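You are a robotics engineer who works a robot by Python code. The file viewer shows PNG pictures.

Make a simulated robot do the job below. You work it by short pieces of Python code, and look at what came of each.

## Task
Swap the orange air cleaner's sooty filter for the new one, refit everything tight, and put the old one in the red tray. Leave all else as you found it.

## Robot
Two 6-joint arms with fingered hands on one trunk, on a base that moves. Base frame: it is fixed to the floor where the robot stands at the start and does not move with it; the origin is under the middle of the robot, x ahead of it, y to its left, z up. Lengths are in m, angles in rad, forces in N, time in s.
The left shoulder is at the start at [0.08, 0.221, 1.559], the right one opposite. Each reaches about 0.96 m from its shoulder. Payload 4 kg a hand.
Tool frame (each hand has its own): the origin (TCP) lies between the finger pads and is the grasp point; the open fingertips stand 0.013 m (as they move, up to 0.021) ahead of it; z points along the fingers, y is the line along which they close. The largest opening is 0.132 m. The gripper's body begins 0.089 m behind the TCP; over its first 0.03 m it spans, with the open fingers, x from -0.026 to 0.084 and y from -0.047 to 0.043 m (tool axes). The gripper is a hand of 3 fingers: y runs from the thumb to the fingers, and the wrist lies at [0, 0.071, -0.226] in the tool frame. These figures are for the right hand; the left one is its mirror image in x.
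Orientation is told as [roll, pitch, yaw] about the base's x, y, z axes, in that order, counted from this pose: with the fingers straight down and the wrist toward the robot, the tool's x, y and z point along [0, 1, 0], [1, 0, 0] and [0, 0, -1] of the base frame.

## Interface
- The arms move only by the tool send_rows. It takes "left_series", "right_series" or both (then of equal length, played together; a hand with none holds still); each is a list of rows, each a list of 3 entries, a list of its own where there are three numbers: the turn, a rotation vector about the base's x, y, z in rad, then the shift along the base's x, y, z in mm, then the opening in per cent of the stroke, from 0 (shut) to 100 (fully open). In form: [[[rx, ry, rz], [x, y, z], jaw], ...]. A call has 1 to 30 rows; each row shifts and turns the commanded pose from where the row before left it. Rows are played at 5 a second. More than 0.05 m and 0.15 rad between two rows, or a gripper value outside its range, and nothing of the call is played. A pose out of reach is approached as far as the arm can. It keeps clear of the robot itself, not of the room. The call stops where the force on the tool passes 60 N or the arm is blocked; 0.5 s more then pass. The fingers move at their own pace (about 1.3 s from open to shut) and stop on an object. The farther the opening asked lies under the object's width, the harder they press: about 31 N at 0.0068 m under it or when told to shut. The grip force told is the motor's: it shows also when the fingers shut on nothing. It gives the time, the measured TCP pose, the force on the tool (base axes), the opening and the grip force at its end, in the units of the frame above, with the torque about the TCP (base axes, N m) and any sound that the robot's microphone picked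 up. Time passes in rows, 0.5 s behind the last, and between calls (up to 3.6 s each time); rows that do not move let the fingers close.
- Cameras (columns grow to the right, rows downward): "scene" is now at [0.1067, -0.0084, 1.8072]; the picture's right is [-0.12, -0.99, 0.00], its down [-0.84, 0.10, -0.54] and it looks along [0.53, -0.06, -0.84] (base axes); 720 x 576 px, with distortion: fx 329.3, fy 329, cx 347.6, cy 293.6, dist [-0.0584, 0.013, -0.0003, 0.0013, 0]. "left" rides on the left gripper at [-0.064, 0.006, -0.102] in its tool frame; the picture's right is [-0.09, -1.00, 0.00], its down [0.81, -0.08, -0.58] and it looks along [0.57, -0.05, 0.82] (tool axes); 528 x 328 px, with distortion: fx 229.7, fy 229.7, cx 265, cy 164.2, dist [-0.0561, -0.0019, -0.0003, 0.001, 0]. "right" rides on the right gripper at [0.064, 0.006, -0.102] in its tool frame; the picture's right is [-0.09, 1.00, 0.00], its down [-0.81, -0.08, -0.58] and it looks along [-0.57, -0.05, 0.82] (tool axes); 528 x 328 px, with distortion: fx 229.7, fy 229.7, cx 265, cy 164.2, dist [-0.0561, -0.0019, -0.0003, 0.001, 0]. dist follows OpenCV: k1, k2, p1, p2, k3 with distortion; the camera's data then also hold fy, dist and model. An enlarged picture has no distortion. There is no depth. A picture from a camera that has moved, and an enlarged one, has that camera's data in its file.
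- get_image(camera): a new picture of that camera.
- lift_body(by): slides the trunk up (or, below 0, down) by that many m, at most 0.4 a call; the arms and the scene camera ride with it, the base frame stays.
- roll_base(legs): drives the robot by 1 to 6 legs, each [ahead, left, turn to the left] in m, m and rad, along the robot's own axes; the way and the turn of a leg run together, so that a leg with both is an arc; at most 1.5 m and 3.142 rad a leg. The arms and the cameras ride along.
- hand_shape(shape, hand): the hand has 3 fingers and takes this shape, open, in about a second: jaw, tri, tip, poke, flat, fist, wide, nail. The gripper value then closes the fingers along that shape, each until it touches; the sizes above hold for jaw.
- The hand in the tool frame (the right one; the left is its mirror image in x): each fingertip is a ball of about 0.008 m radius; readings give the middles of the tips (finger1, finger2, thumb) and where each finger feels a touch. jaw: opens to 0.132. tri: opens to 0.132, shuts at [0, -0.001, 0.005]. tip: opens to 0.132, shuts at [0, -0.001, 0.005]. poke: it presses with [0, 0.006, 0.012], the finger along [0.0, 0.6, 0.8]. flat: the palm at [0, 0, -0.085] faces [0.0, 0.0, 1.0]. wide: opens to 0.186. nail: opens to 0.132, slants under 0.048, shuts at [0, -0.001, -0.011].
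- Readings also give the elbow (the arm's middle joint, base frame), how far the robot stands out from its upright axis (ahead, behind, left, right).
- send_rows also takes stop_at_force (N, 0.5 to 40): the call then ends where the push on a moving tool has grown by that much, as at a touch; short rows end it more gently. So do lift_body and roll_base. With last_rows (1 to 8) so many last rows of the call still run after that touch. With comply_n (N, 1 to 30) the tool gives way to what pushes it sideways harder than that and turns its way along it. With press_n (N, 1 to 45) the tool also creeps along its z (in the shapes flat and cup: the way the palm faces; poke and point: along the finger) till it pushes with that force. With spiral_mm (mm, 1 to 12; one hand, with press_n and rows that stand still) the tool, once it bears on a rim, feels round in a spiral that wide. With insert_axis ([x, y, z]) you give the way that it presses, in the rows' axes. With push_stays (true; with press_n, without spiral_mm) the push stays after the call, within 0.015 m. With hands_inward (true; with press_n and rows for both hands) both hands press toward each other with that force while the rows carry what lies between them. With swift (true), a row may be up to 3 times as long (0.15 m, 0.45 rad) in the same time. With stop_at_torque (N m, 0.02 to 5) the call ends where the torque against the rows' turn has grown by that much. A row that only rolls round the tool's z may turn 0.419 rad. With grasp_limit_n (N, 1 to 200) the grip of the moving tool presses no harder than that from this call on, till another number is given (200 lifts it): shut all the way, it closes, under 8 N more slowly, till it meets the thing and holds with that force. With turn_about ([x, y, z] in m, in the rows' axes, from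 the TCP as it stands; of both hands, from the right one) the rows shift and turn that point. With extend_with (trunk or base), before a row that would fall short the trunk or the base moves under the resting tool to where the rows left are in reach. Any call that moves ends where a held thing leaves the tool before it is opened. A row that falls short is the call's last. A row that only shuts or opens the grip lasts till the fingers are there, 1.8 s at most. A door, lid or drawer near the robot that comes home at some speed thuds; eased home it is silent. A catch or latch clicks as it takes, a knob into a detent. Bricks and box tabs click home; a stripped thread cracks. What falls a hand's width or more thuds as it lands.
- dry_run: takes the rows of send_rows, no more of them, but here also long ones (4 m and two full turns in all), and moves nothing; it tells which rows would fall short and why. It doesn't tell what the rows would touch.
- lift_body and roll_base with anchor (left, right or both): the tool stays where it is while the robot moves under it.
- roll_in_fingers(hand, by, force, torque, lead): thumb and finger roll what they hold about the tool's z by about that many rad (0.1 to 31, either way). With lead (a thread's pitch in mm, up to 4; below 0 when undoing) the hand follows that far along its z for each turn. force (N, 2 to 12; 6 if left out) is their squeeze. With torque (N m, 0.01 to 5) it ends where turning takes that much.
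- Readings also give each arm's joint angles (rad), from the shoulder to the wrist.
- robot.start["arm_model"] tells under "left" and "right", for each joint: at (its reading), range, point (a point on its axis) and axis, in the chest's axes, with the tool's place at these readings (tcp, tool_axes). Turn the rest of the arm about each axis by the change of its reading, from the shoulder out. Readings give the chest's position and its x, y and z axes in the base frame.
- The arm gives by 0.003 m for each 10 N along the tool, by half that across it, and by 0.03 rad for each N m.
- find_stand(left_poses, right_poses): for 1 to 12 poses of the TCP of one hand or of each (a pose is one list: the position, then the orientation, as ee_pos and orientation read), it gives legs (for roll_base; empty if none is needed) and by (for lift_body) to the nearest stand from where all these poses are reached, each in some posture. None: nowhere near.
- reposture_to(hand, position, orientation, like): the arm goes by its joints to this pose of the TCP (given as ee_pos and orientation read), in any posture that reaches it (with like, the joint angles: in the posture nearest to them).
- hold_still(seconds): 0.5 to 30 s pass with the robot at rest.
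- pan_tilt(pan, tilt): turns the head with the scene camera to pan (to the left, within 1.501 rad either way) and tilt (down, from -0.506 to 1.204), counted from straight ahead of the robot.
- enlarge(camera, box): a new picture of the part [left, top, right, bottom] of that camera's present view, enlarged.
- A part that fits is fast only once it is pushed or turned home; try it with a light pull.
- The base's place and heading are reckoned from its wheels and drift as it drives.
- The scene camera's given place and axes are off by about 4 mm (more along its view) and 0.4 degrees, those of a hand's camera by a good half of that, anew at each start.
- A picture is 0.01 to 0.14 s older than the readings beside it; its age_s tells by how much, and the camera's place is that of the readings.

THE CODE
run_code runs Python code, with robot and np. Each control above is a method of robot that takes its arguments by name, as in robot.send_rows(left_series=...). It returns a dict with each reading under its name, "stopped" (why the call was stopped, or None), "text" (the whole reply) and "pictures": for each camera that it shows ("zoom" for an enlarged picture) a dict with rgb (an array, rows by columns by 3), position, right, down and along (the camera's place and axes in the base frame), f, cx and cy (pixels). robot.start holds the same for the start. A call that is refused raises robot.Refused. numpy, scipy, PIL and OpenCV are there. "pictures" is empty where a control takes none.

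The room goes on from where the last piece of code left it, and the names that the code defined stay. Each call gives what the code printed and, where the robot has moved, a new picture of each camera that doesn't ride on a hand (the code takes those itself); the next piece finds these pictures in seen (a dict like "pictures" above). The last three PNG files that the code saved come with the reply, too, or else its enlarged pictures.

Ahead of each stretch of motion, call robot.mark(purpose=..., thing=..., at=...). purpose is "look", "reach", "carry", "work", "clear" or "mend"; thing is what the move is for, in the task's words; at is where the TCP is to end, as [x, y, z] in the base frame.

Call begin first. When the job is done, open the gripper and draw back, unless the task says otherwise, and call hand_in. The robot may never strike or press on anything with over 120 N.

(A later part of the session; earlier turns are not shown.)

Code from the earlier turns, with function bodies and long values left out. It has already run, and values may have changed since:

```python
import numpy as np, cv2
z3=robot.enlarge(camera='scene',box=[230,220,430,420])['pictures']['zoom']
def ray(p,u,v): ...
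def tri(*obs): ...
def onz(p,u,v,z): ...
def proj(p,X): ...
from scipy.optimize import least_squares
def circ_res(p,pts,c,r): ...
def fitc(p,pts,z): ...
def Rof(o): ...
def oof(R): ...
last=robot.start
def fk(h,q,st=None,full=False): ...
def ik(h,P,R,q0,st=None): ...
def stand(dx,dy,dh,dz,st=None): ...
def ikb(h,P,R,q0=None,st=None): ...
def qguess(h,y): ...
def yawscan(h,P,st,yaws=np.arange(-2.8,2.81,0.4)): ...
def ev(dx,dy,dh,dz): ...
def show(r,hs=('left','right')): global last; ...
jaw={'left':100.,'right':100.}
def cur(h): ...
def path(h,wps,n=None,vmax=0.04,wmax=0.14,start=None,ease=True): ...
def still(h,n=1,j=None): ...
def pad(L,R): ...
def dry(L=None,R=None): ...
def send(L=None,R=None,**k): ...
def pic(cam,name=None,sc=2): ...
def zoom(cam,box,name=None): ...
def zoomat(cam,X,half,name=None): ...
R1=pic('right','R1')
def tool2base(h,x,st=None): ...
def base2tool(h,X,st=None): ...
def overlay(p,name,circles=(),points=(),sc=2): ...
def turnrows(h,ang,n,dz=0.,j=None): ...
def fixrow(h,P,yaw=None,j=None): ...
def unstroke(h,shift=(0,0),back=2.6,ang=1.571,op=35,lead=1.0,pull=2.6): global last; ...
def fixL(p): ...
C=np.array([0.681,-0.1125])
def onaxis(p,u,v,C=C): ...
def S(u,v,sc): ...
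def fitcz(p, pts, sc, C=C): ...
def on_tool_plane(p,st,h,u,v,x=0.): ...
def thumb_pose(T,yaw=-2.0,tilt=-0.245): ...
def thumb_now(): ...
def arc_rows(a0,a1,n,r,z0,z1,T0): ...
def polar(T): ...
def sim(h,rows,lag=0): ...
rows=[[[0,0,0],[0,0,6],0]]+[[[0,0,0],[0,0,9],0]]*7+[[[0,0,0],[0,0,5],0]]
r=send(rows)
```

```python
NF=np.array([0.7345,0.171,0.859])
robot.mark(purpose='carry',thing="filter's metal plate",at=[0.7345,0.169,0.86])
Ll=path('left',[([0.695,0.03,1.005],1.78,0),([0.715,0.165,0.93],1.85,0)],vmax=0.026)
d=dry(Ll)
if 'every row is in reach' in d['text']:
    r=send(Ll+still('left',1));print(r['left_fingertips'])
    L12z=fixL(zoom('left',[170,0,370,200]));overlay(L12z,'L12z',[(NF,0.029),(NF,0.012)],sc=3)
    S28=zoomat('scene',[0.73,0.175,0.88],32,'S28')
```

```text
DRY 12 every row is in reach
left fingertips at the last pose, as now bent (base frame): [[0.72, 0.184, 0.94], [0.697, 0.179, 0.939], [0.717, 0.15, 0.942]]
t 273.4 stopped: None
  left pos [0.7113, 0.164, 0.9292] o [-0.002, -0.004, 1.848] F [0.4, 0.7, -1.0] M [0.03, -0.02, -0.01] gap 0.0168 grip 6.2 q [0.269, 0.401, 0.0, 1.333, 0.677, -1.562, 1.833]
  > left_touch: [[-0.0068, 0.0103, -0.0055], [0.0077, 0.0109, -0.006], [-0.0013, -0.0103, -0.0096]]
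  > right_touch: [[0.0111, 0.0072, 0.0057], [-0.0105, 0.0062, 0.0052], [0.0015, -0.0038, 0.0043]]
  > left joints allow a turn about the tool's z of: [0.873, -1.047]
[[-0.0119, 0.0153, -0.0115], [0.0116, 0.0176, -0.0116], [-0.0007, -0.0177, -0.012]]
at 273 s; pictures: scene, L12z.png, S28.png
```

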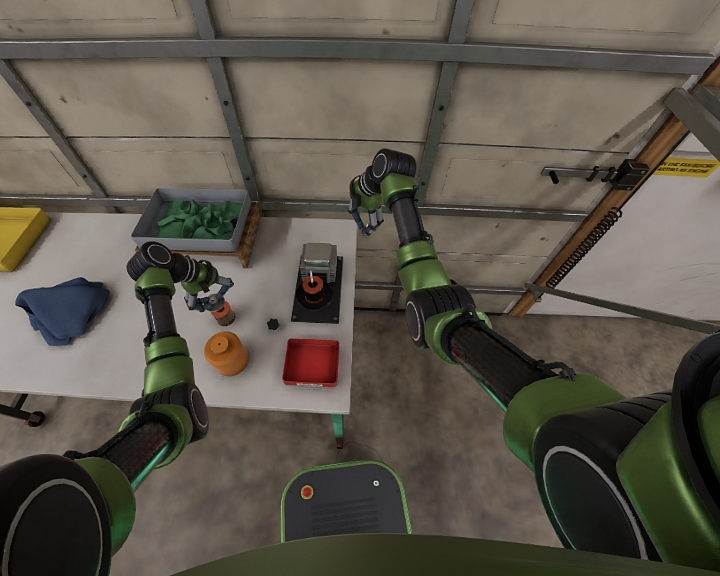

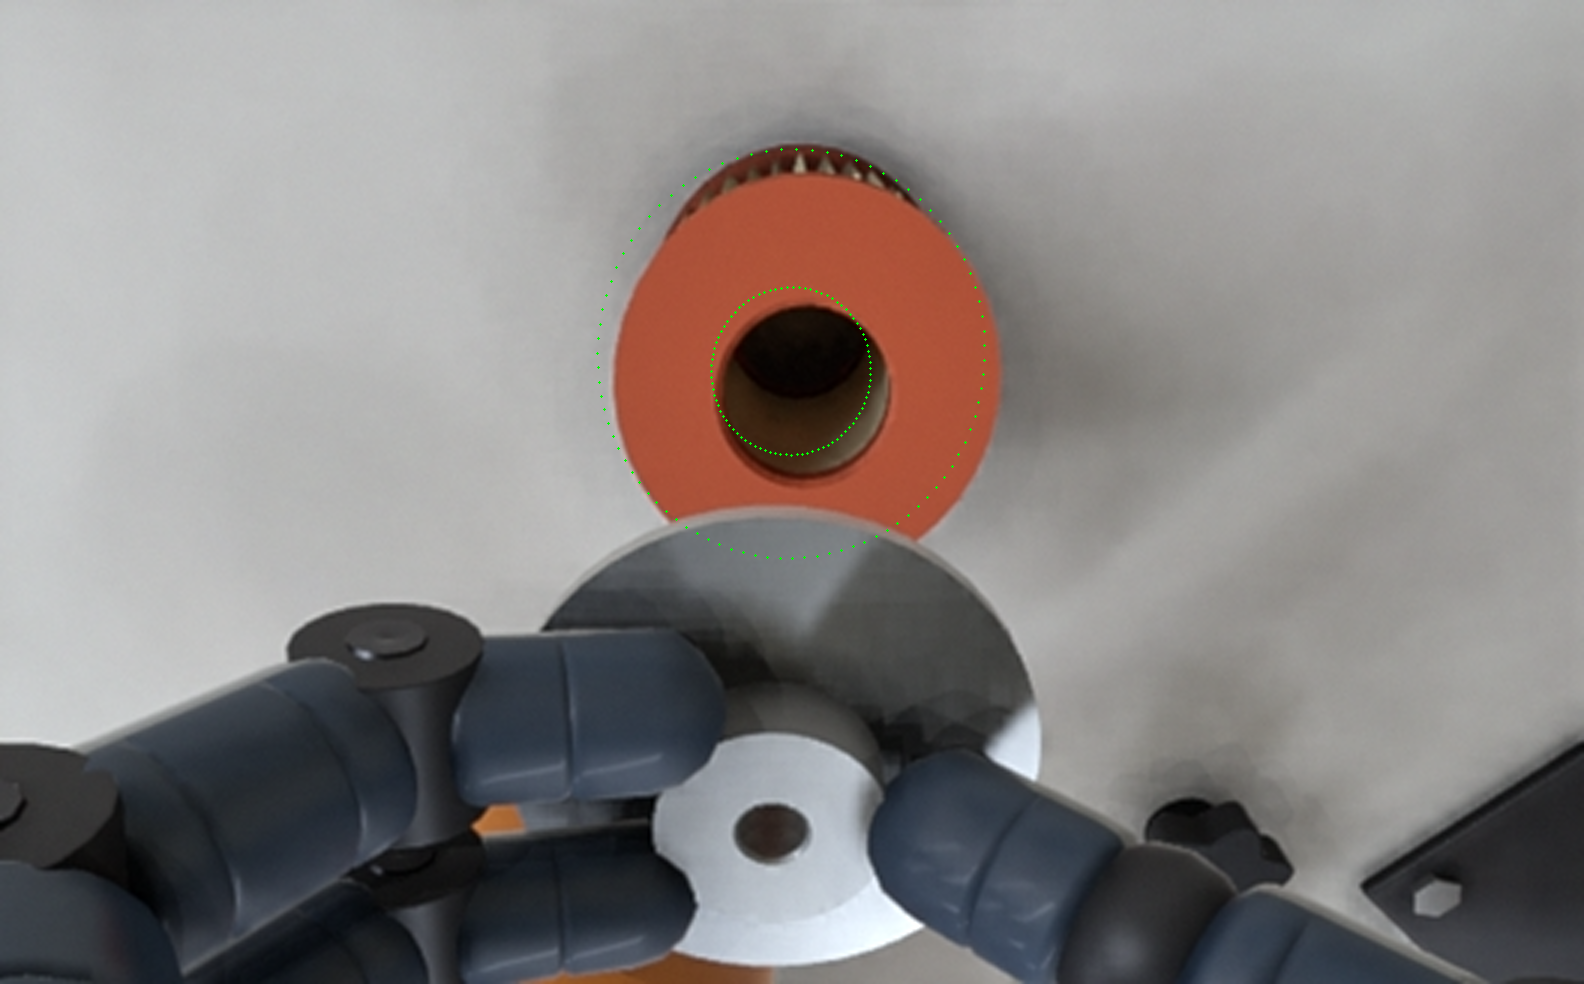

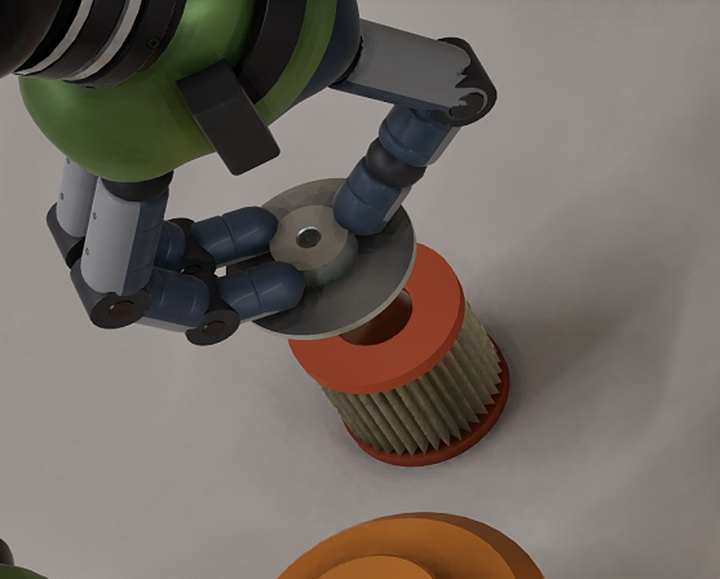

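```python
def fit_r(p,pts,sc,rad,x0):
    P=[S(u,v,sc) for u,v in pts]
    s=least_squares(lambda x:circ_res(p,P,x,rad),x0)
    return s.x,np.abs(s.fun).max()
ftop=[(614,385),(625,305),(665,240),(730,192),(800,174),(870,186),(940,230),(985,300),(1001,380),(990,445),(955,505),(918,540),(668,522),(630,462)]
dsk=[(560,610),(620,565),(700,528),(780,517),(860,532),(940,572),(1010,650),(1040,735),(1037,775),(920,932),(860,956),(780,966),(700,957)]
F1,e=fit_r(L12z,ftop,3,0.029,NF);print(F1,e)
D1,e=fit_r(L12z,dsk,3,0.029,[0.711,0.166,0.931]);print(D1,e,base2tool('left',D1))
H1=onz(L12z,*S(772,833,3),D1[2]+0.0105);print(H1,base2tool('left',H1))
print('hub r',fitc(L12z,[S(u,v,3) for u,v in [(720,745),(770,732),(830,745),(870,780),(653,825),(790,922),(850,905)]],D1[2]+0.0105))
```

```text
[0.7327 0.1678 0.8613] 0.00029702622618832733
[0.7096 0.164  0.9299] 0.00039888226576040645 [[ 0.0017  0.0005 -0.0007]]
[0.7091 0.1641 0.9404] [[ 0.002   0.0007 -0.0112]]
hub r (array([0.7089, 0.164 , 0.0122]), np.float64(0.00036952616118723566))
at 273 s; pictures: none, as the robot has not moved
```

```python
p,o=cur('left');tg=p+np.array([0.0233,0.0038,-0.055])
Ll=path('left',[(p+[0.018,0.003,-0.03],o,0),(tg,o,0)],n=6)
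r=send(Ll+still('left',1));print(r['left_fingertips'],tg)
L13z=fixL(zoom('left',[180,70,350,200]));overlay(L13z,'L13z',[(F1,0.029)],sc=3)
S28=zoomat('scene',[0.73,0.175,0.86],22,'S28')
```

```text
t 275.0 stopped: None
  left pos [0.7377, 0.1704, 0.8741] o [0.0, -0.004, 1.848] F [-0.9, -0.7, 0.2] M [-0.02, 0.01, -0.01] gap 0.0163 grip 6.5 q [0.274, 0.494, 0.0, 1.028, 0.689, -1.4, 1.693]
  > left_touch: [[-0.0068, 0.0104, -0.0081], [0.0067, 0.0106, -0.0067], [-0.0001, -0.0099, -0.0097]]
  > right_touch: [[0.0112, 0.0069, 0.0044], [-0.0095, 0.0062, 0.0051], [0.0016, -0.0035, 0.0042]]
  > left joints allow a turn about the tool's z of: [1.047, -1.047]
[[-0.0119, 0.0153, -0.0115], [0.0116, 0.0176, -0.0116], [-0.0007, -0.0177, -0.012]] [0.7346 0.1678 0.8742]
at 275 s; pictures: scene, L13z.png, S28.png
```

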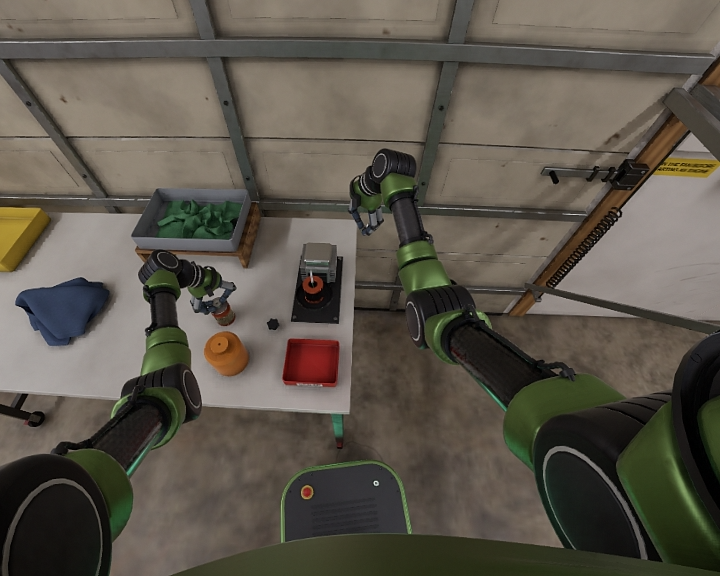

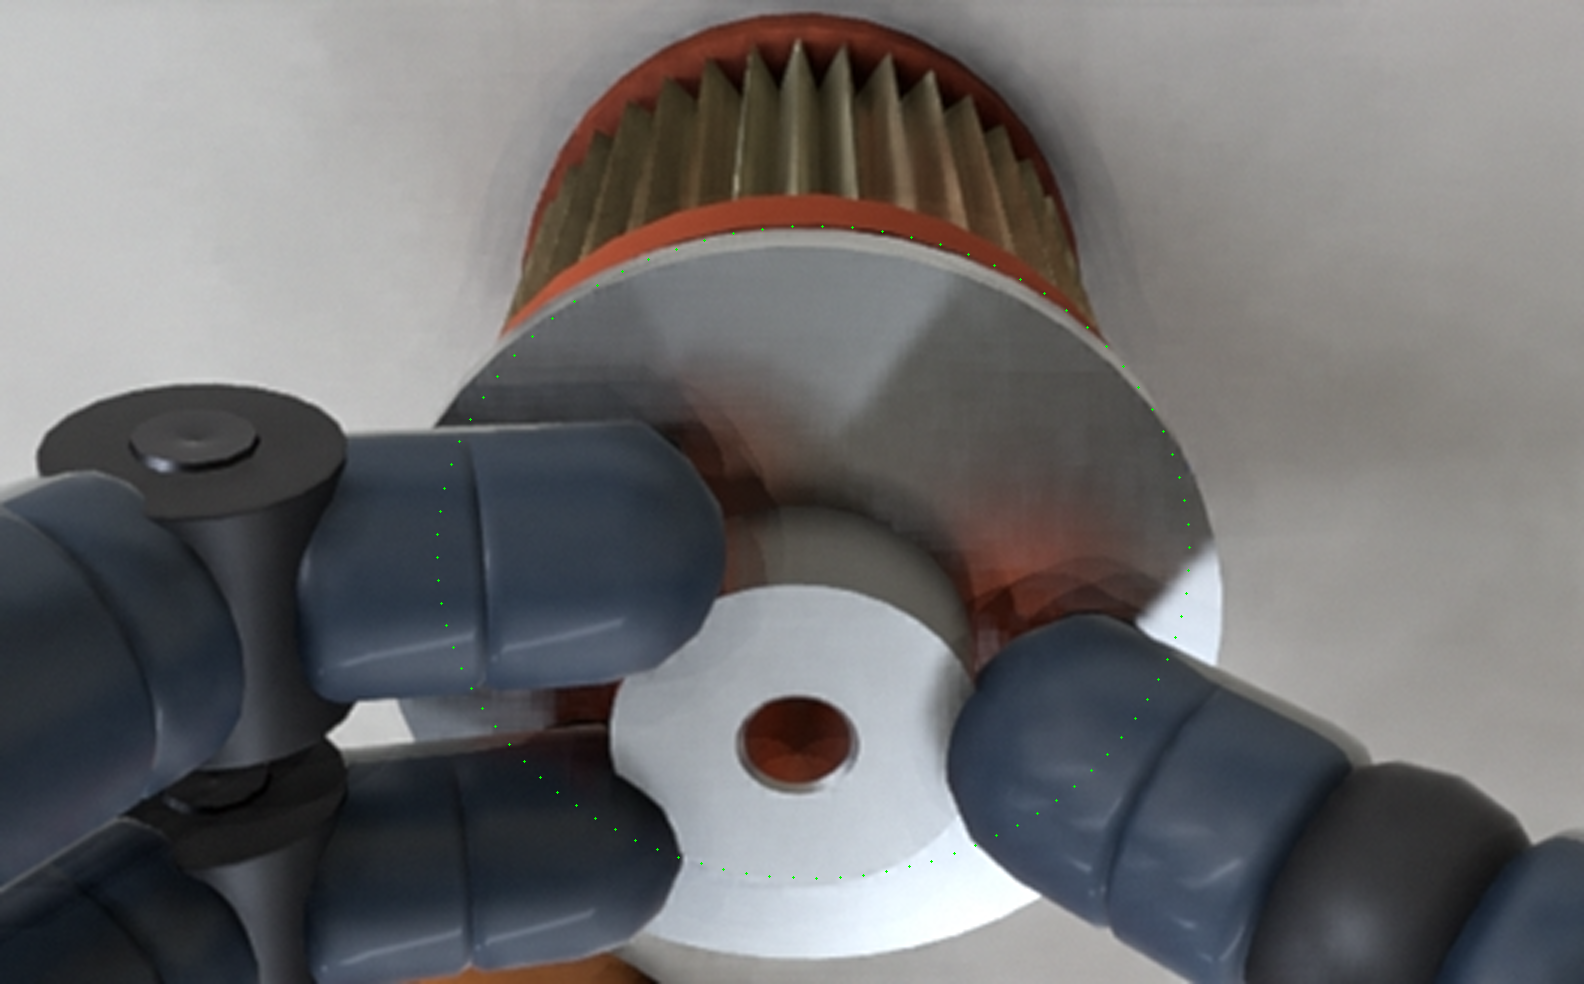

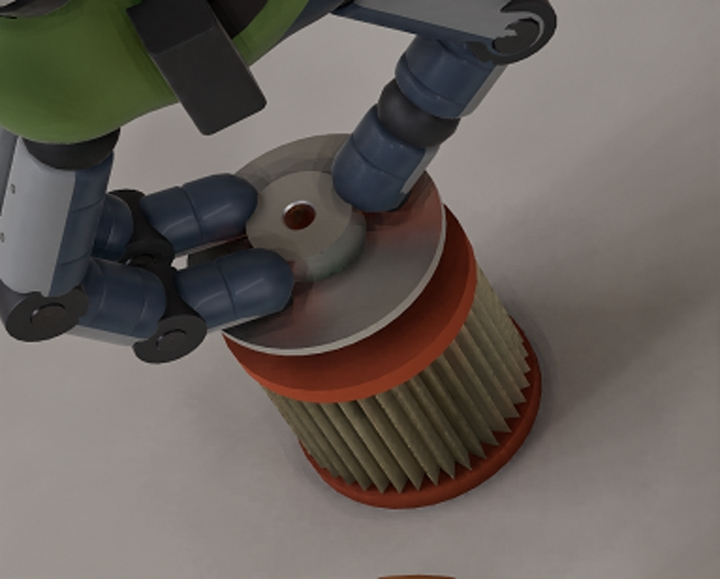

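```python
fbot=[(527,240),(545,175),(590,108),(660,50),(730,22),(810,12),(890,26),(960,62),(1020,120),(1060,185),(1076,245)]
ftl2=[(505,332),(540,290),(600,245),(700,207),(805,194),(900,206),(1000,245),(1070,298),(1098,332)]
dsk2=[(445,420),(500,358),(600,290),(700,257),(805,246),(900,257),(1000,296),(1100,360),(1180,460),(1220,580),(1217,660),(1035,905),(930,942),(800,957),(640,938),(402,705)]
Fb,e=fit_r(L13z,fbot,3,0.029,[0.733,0.168,0.798]);print('bottom',Fb,e)
for z in (0.797,0.799): print(z,fitc(L13z,[S(u,v,3) for u,v in fbot],z))
for z in (0.855,0.857): print(z,fitc(L13z,[S(u,v,3) for u,v in ftl2],z))
D2,e=fit_r(L13z,dsk2,3,0.029,[0.735,0.17,0.875]);print('disc',D2,e,base2tool('left',D2))
```

```text
bottom [0.7329 0.1689 0.8034] 0.00019982043206203878
0.797 (array([0.7305, 0.168 , 0.0301]), np.float64(0.00020700839400430646))
0.799 (array([0.7313, 0.1683, 0.0297]), np.float64(0.00020469302703054332))
0.855 (array([0.7326, 0.1687, 0.0289]), np.float64(0.000132217383923338))
0.857 (array([0.7336, 0.1691, 0.0284]), np.float64(0.00013002858269609008))
disc [0.7356 0.1699 0.8756] 0.0004285542253353834 [[ 0.0022  0.0001 -0.0015]]
at 275 s; pictures: none, as the robot has not moved
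```

```python
rows=[[[0,0,0],[-1.6,-0.6,-3],0],[[0,0,0],[-1.4,-0.5,-3],0]]+[[[0,0,0],[0,0,-1.5],0]]*9
r=send(rows,stop_at_force=1.5);print(r['left_fingertips'])
L13z=fixL(zoom('left',[180,70,350,200]));overlay(L13z,'L13z',[],sc=3)
S28=zoomat('scene',[0.73,0.175,0.86],22,'S28')
```

```text
t 277.3 stopped: stopped in row 9 (left hand): the force on the tool changed by as much as was asked; the commanded pose now lies on the row's line, as far along as the tool got
  left pos [0.7338, 0.1678, 0.8623] o [0.0, -0.003, 1.847] F [0.4, -0.4, 0.3] M [0.02, -0.03, 0.03] gap 0.0163 grip 6.2 q [0.272, 0.487, 0.0, 1.004, 0.693, -1.375, 1.676]
  > left_touch: [[-0.0061, 0.0104, -0.0071], [0.0069, 0.0105, -0.0059], [0.0003, -0.0097, -0.0106]]
  > right_touch: [[0.0118, 0.0075, 0.0051], [-0.0104, 0.0056, 0.0055], [0.0008, -0.0044, 0.0036]]
  > left joints allow a turn about the tool's z of: [0.873, -1.047]
  > stopped in row 9 (left hand): the force on the tool changed by as much as was asked; the commanded pose now lies on the row's line, as far along as the tool got
[[-0.0119, 0.0153, -0.0115], [0.0116, 0.0176, -0.0116], [-0.0007, -0.0177, -0.012]]
at 277 s; pictures: scene, L13z.png, S28.png
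```

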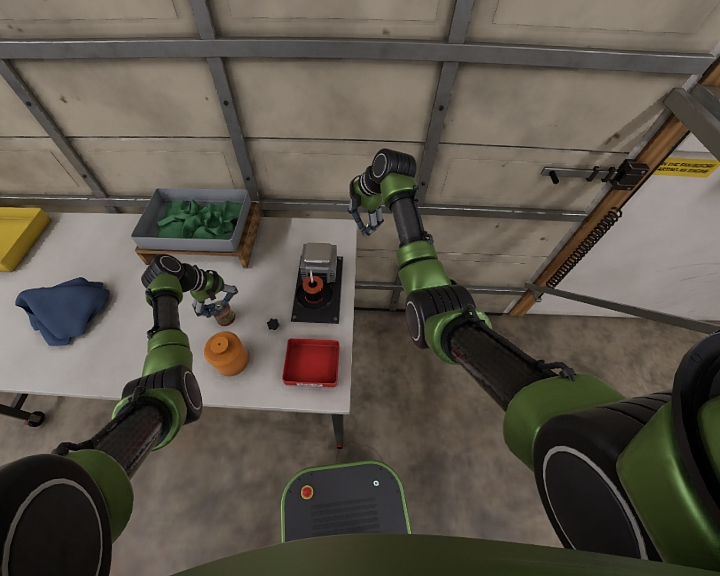

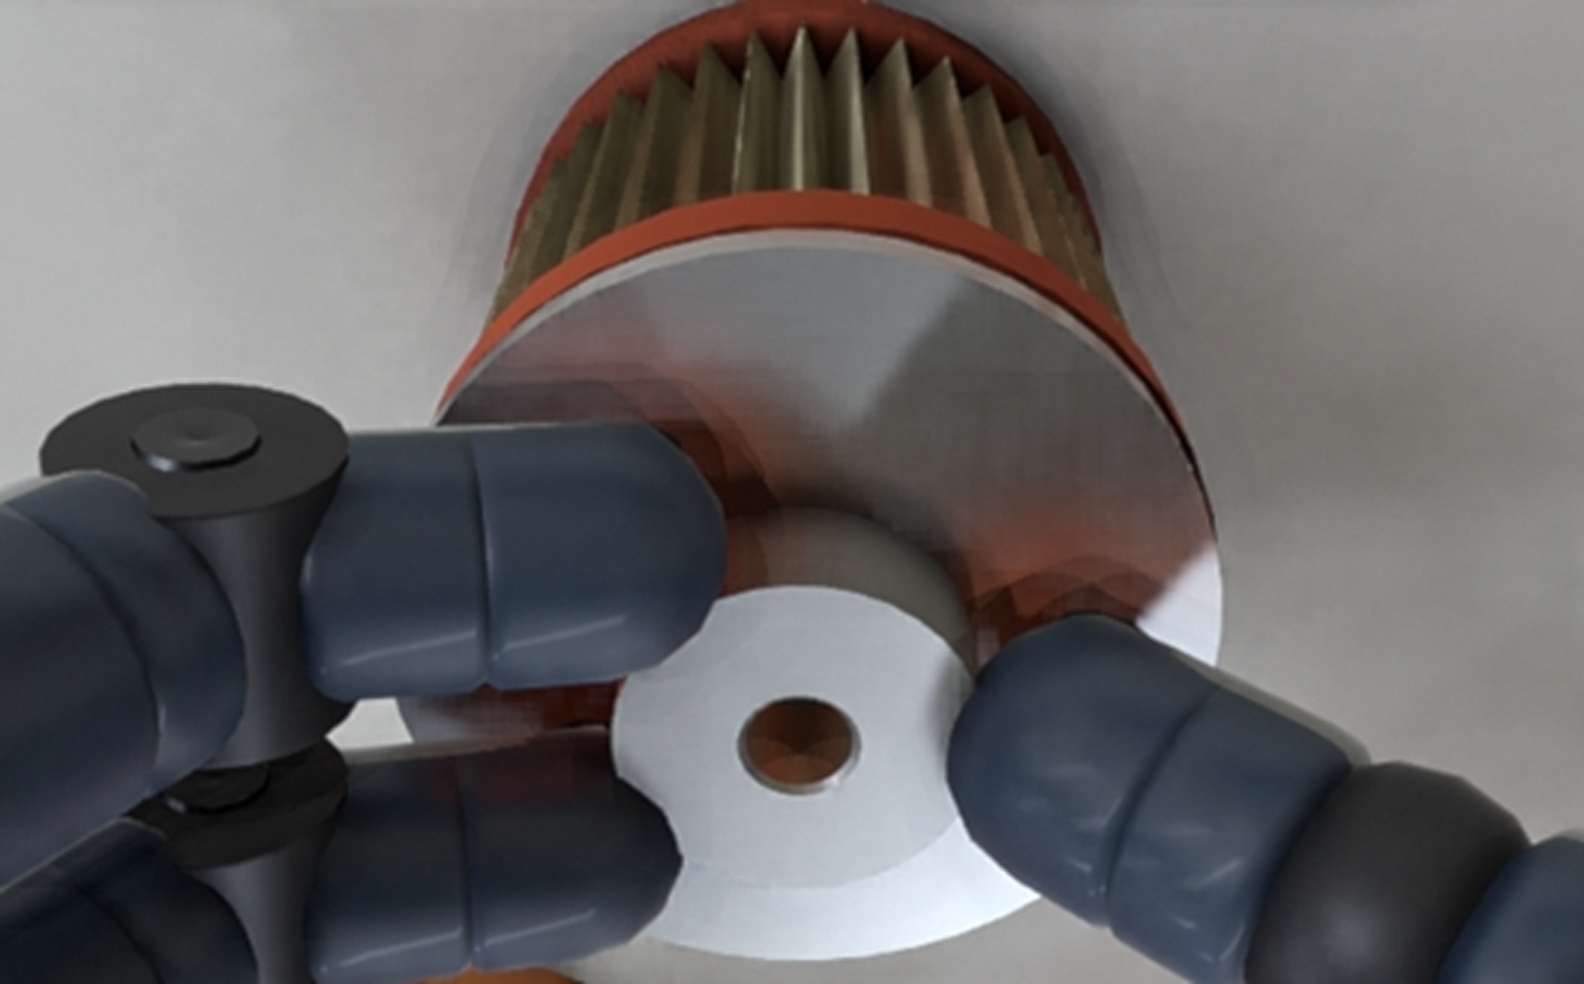

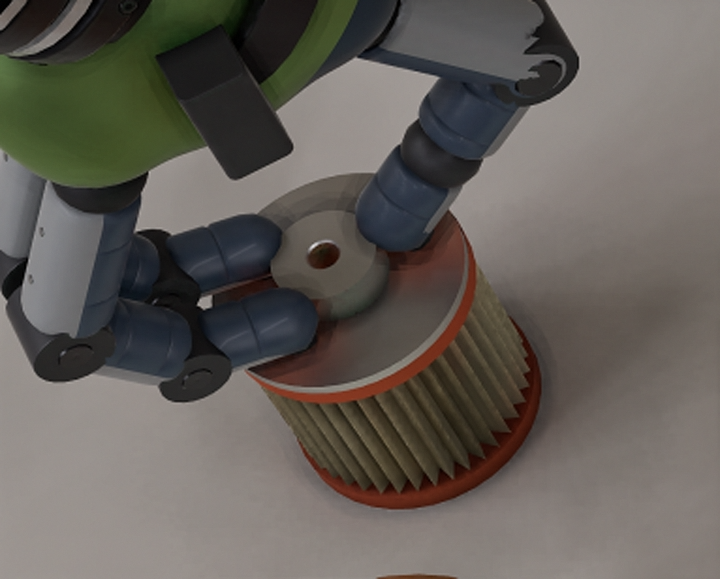

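```python
robot.mark(purpose='reach',thing='sooty filter',at=[0.681,-0.1135,0.928])
p,o=cur('left');jaw['left']=22
Ll=still('left',1,22)+[[[0,0,0],[0,0,5],22]]+path('left',[(p+[0,0,0.04],o,24),([0.71,0.08,1.0],1.78,40),([0.686,-0.07,1.035],1.72,50),([0.681,-0.1135,1.03],1.7,50)],start=(p+[0,0,0.005],o),vmax=0.038)
d=dry(Ll)
if 'every row is in reach' in d['text']:
    r=send(Ll,grasp_limit_n=12)
    r=robot.hand_shape(shape='jaw',hand='left');show(r,['left']);jaw['left']=100
    L14z=fixL(zoom('left',[170,30,360,170]));overlay(L14z,'L14z',[([*C,0.936],0.029),([*C,0.936],0.012)],[([*C,0.999],0.003)])
    S29=zoomat('scene',[0.73,0.175,0.86],22,'S29')
```

```text
DRY 12 every row is in reach
left fingertips at the last pose, as now bent (base frame): [[0.69, -0.096, 1.041], [0.666, -0.098, 1.041], [0.683, -0.13, 1.042]]
t 281.2 stopped: None
  left pos [0.6817, -0.115, 1.0323] o [-0.001, 0.004, 1.701] F [0.0, 0.1, 0.5] M [0.01, -0.01, -0.01] gap 0.0663 grip 0.0 q [-0.243, 0.541, 0.0, 1.414, 0.572, -1.529, 2.243]
  > right_touch: [[0.0103, 0.0058, 0.005], [-0.01, 0.0049, 0.0048], [0.001, -0.0039, 0.0042]]
  > left joints allow a turn about the tool's z of: [0.873, -0.698]
t 282.1 stopped: None
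  left pos [0.6813, -0.1135, 1.0328] o [0.001, 0.002, 1.703] F [-0.8, 0.0, 0.2] M [0.0, 0.02, -0.02] gap 0.1312 grip 0.0 q [-0.241, 0.539, 0.0, 1.417, 0.571, -1.532, 2.244]
  > right_touch: [[0.01, 0.0056, 0.0051], [-0.0098, 0.005, 0.0047], [0.0015, -0.0038, 0.0038]]
at 282 s; pictures: scene, L14z.png, S29.png
```

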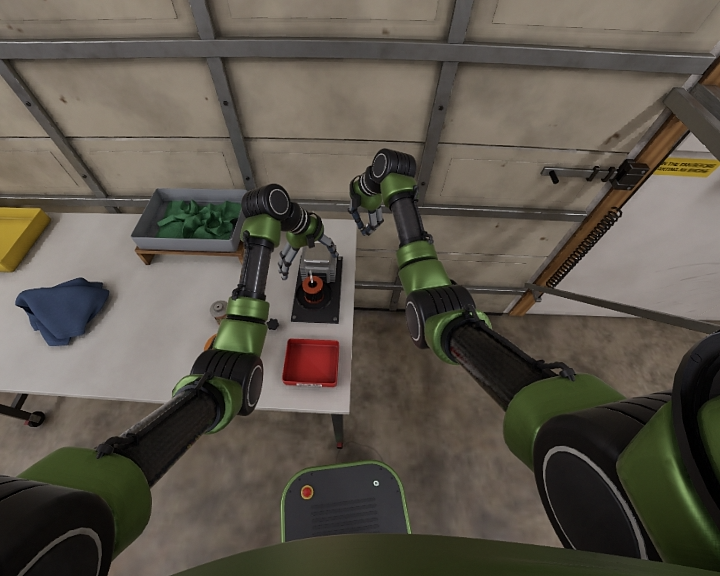

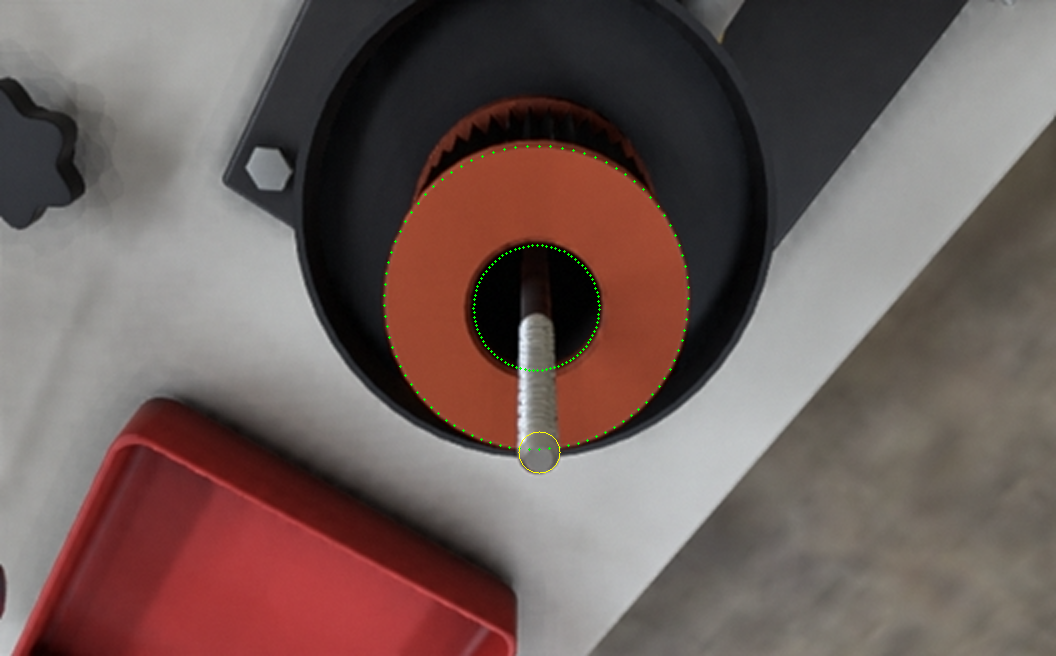

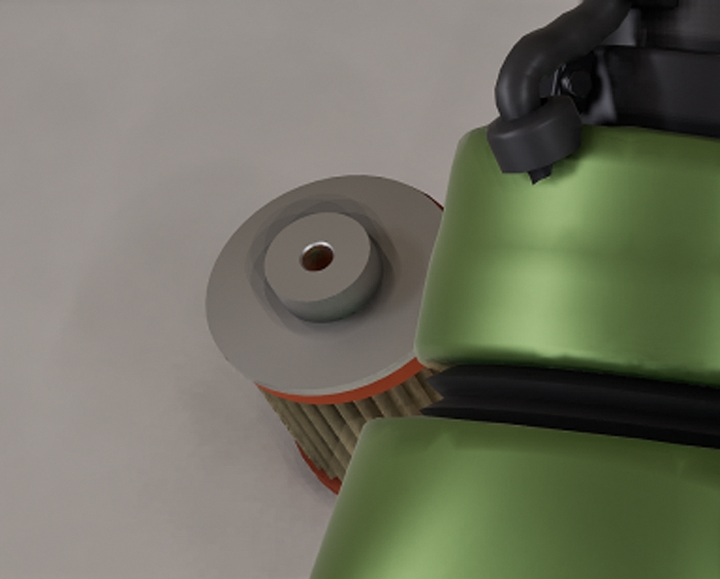

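```python
Ll=path('left',[([0.6812,-0.1136,0.929],1.7,60)],n=7)
r=send(Ll);print(r['left_fingertips'],base2tool('left',[*C,0.936]))
p,o=cur('left');dl=(np.array([0.6812,-0.1136])-p[:2])*1000
r=send([[[0,0,0],[dl[0]*0.7,dl[1]*0.7,0],52]]+still('left',3,0),grasp_limit_n=10);print(r['left_fingertips'],r.get('left_mean force'))
OLD_ON=dict(last)
L15z=fixL(zoom('left',[150,60,380,240],'L15z'))
S30=zoomat('scene',[0.678,-0.105,0.93],30,'S30')
```

```text
t 284.8 stopped: None
  left pos [0.68, -0.1118, 0.9281] o [0.001, 0.002, 1.703] F [0.2, 0.2, -0.4] M [-0.01, 0.01, 0.03] gap 0.0798 grip 0.0 q [-0.241, 0.496, 0.0, 1.183, 0.595, -1.299, 2.089]
  > right_touch: [[0.0102, 0.007, 0.0052], [-0.0094, 0.0066, 0.0052], [0.001, -0.004, 0.0037]]
  > left joints allow a turn about the tool's z of: [1.396, -0.698]
[[-0.0116, 0.0474, 0.0062], [0.0115, 0.0472, 0.0045], [-0.0001, -0.0478, 0.0037]] [[-0.0009 -0.0008 -0.0079]]
t 286.8 stopped: None
  left pos [0.6807, -0.1129, 0.9275] o [0.001, 0.002, 1.703] F [0.0, 0.0, -0.4] M [0.0, 0.02, -0.03] gap 0.0482 grip 9.7 q [-0.241, 0.499, 0.0, 1.173, 0.595, -1.293, 2.087]
  > left_touch: [[-0.0101, 0.0274, 0.0049], [0.01, 0.0269, 0.0054], [0.0, -0.0259, 0.0044]]
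  > right_touch: [[0.0106, 0.0076, 0.0052], [-0.0091, 0.0062, 0.0045], [0.0015, -0.0043, 0.0037]]
  > left joints allow a turn about the tool's z of: [1.222, -0.698]
[[-0.0118, 0.0327, 0.0044], [0.0129, 0.0332, 0.0047], [-0.0002, -0.0329, 0.0043]] [-0.23, -0.32, -0.3]
at 287 s; pictures: scene, L15z.png, S30.png
```

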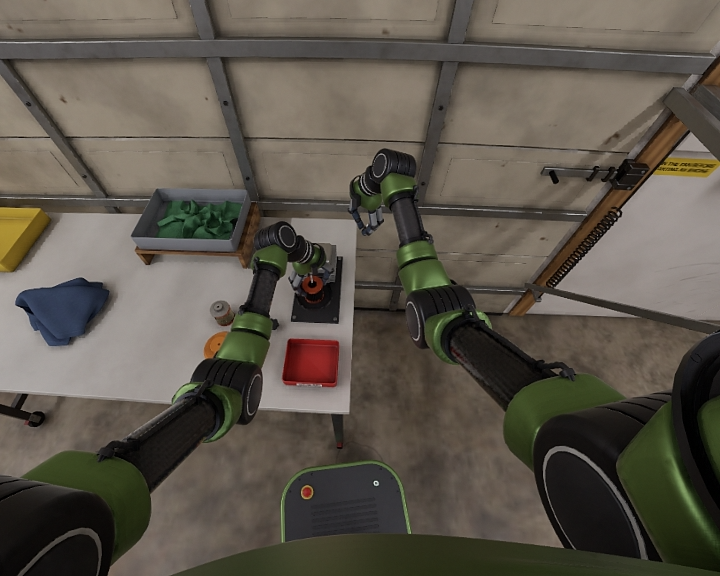

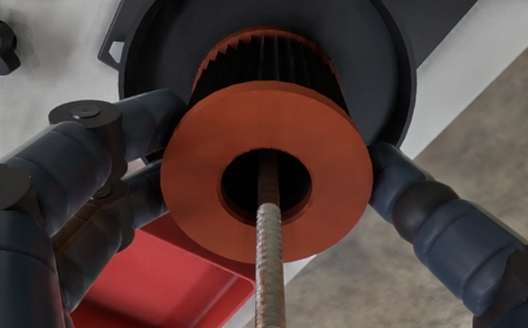

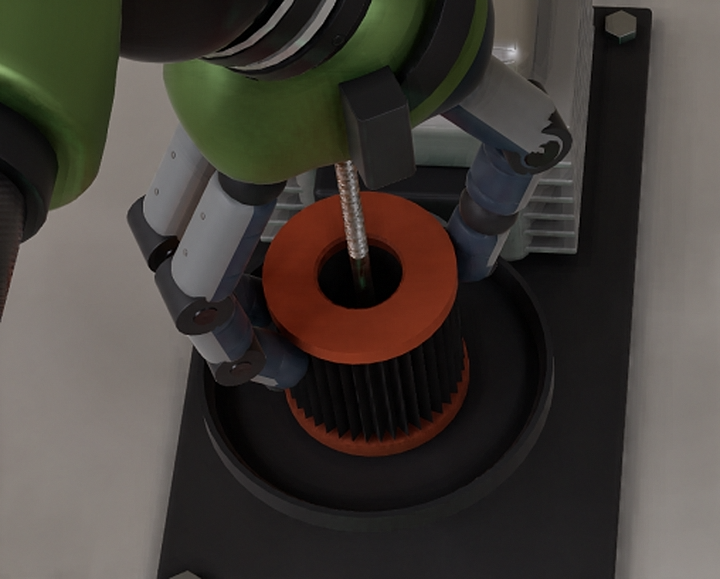

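```python
TR=[tri((R1,*S(*a_,2)),(z3,*b_))[0] for a_,b_ in (((517,289),(353,322)),((662,258),(480,349)),((676,371),(456,459)),((546,394),(321,425)))]
print(np.array(TR),np.mean(TR,0))
TC=np.mean([onz(R1,*S(*a_,2),0.83) for a_ in ((517,289),(662,258),(676,371),(546,394))],0);print(TC)
robot.mark(purpose='carry',thing='sooty filter',at=[0.497,-0.05,0.855])
rows=[[[0,0,0],[0,0,z_],0] for z_ in (3,7,14,24,30,30,24,12)]
r=send(rows);print(r['left_fingertips'])
S31=zoomat('scene',[0.678,-0.105,0.95],42,'S31')
R32z=zoom('right',[195,165,325,315],'R32z')
```

```text
[[ 0.5903 -0.0019  0.813 ]
 [ 0.5381 -0.1418  0.8186]
 [ 0.4104 -0.094   0.8329]
 [ 0.4648  0.0451  0.8304]] [ 0.5009 -0.0482  0.8237]
[ 0.5031 -0.0526  0.83  ]
t 289.0 stopped: None
  left pos [0.6815, -0.1145, 1.0721] o [0.001, 0.002, 1.703] F [-0.4, 0.9, 0.9] M [-0.03, 0.02, 0.02] gap 0.0482 grip 10.3 q [-0.243, 0.574, 0.0, 1.478, 0.571, -1.611, 2.297]
  > left_touch: [[-0.0103, 0.0273, 0.0049], [0.0106, 0.0265, 0.0048], [0.0001, -0.0262, 0.0042]]
  > right_touch: [[0.0102, 0.0071, 0.0052], [-0.0104, 0.0066, 0.0046], [0.001, -0.0041, 0.0034]]
  > left joints allow a turn about the tool's z of: [0.698, -0.698]
[[-0.0118, 0.0327, 0.0044], [0.0129, 0.0332, 0.0047], [-0.0002, -0.0329, 0.0043]]
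at 289 s; pictures: scene, S31.png, R32z.png
```

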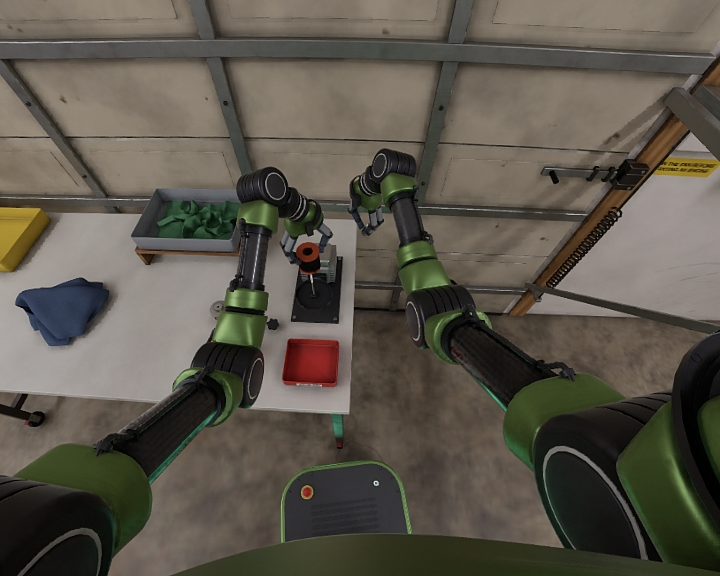

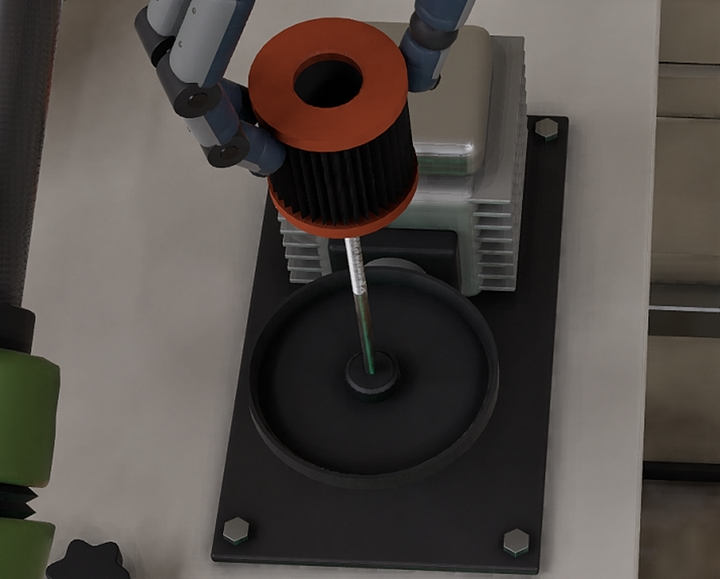

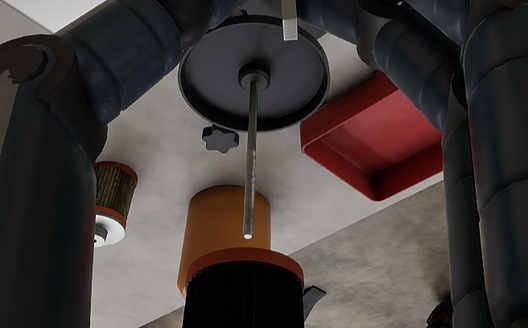

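```python
Ll=path('left',[([0.60,-0.085,1.06],1.76,0),([0.512,-0.053,0.96],1.85,0),([0.50,-0.05,0.872],1.85,0)],vmax=0.038)
d=dry(Ll)
if 'every row is in reach' in d['text']:
    r=send(Ll)
    r=send([[[0,0,0],[0,0,-3],0]]*9,stop_at_force=2.0)
    L16=pic('left','L16')
    S32=zoomat('scene',[0.5,-0.045,0.83],45,'S32')
```

```text
DRY 9 every row is in reach
left fingertips at the last pose, as now bent (base frame): [[0.502, -0.015, 0.865], [0.479, -0.021, 0.865], [0.509, -0.081, 0.866]]
t 291.2 stopped: None
  left pos [0.5014, -0.0504, 0.8719] o [-0.002, -0.003, 1.844] F [0.1, 0.1, -1.2] M [0.0, 0.02, -0.01] gap 0.0482 grip 9.7 q [-0.316, -0.058, 0.0, 1.756, 0.503, -1.208, 2.295]
  > left_touch: [[-0.0102, 0.0269, 0.005], [0.0099, 0.0268, 0.0039], [0.0, -0.0271, 0.0038]]
  > right_touch: [[0.0104, 0.0068, 0.0049], [-0.0101, 0.0055, 0.0046], [0.0007, -0.0036, 0.0048]]
  > left joints allow a turn about the tool's z of: [1.222, -0.524]
t 293.2 stopped: stopped in row 7 (left hand): the force on the tool changed by as much as was asked; the commanded pose now lies on the row's line, as far along as the tool got
  left pos [0.5009, -0.049, 0.8551] o [-0.002, -0.003, 1.844] F [-0.2, -0.2, -0.1] M [0.01, 0.03, -0.01] gap 0.0482 grip 10.1 q [-0.314, -0.058, 0.0, 1.709, 0.511, -1.168, 2.271]
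  > left_touch: [[-0.0103, 0.0272, 0.0045], [0.0103, 0.0269, 0.005], [-0.0002, -0.0272, 0.0041]]
  > right_touch: [[0.0096, 0.0073, 0.0058], [-0.0103, 0.0057, 0.0044], [0.0011, -0.0045, 0.004]]
  > left joints allow a turn about the tool's z of: [1.396, -0.524]
  > stopped in row 7 (left hand): the force on the tool changed by as much as was asked; the commanded pose now lies on the row's line, as far along as the tool got
at 293 s; pictures: scene, L16.png, S32.png
```

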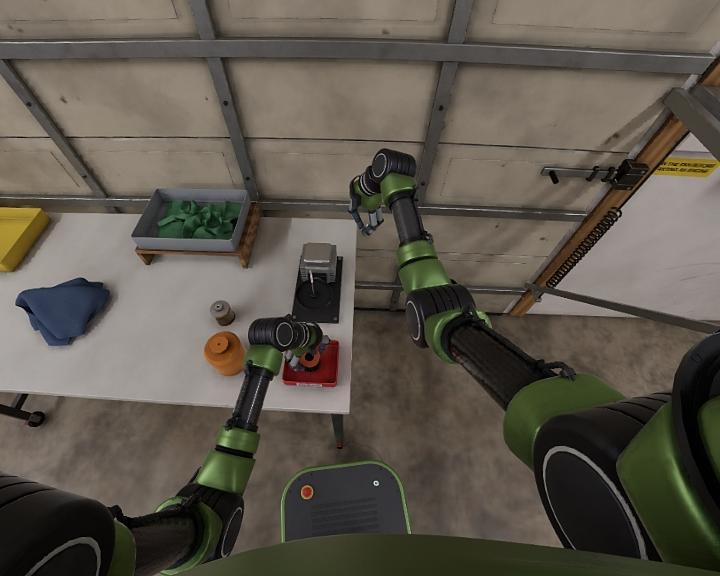

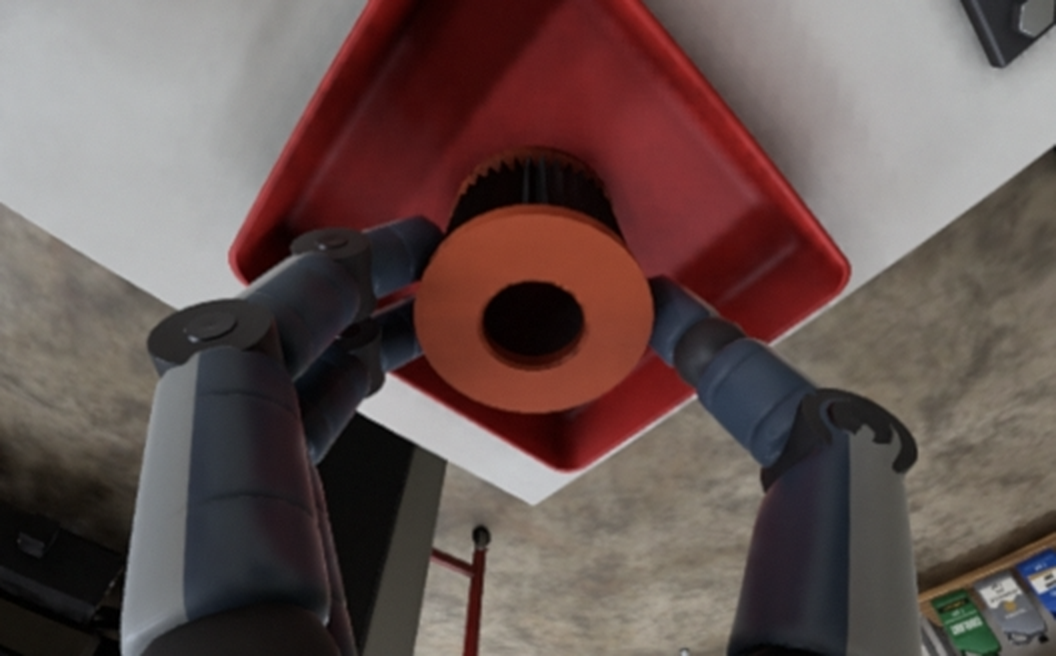

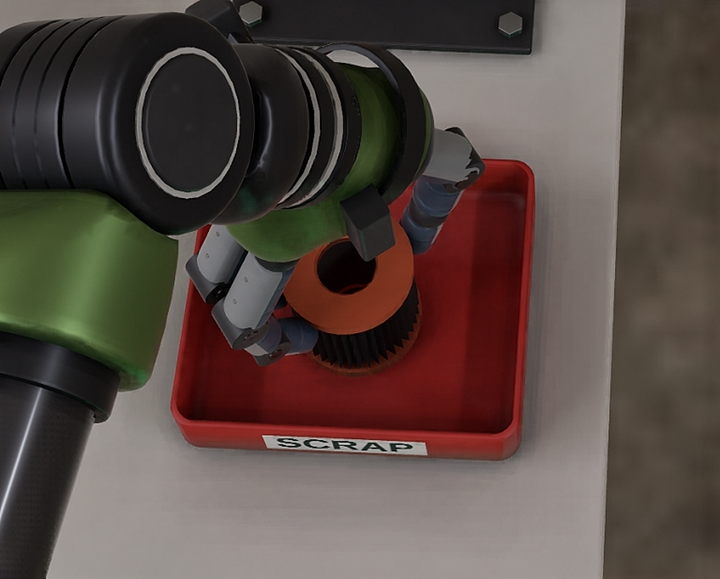

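```python
robot.mark(purpose='reach',thing='new filter',at=[0.733,0.1675,0.853])
p,o=cur('left');jaw['left']=60
Ll=still('left',1,60)+path('left',[(p+[0.002,0.002,0.05],1.85,62),([0.60,0.03,0.975],1.8,62),([0.715,0.15,0.955],1.7,62),([0.733,0.1675,0.895],1.7,62)],vmax=0.038)
d=dry(Ll)
if 'every row is in reach' in d['text']:
    r=send(Ll);print(r['left_fingertips'])
    L17z=fixL(zoom('left',[170,50,360,180]));overlay(L17z,'L17z',[([0.7327,0.1686,0.8633],0.029),([0.7327,0.1686,0.8738],0.012),([0.7327,0.1686,0.8738],0.004)],sc=3)
    S33=zoomat('scene',[0.5,-0.045,0.83],45,'S33')
```

```text
DRY 13 every row is in reach
left fingertips at the last pose, as now bent (base frame): [[0.74, 0.2, 0.89], [0.716, 0.197, 0.89], [0.736, 0.134, 0.891]]
t 297.7 stopped: None
  left pos [0.7334, 0.168, 0.8943] o [-0.001, 0.004, 1.701] F [1.7, 0.5, 0.7] M [-0.01, 0.01, -0.01] gap 0.082 grip 0.1 q [0.278, 0.501, 0.0, 1.079, 0.702, -1.539, 1.613]
  > right_touch: [[0.0109, 0.0065, 0.0056], [-0.0105, 0.0062, 0.005], [0.0003, -0.0029, 0.0041]]
  > left joints allow a turn about the tool's z of: [1.222, -1.222]
[[-0.0117, 0.0486, 0.0062], [0.012, 0.0482, 0.0046], [0.0, -0.0507, 0.0036]]
at 298 s; pictures: scene, L17z.png, S33.png
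```

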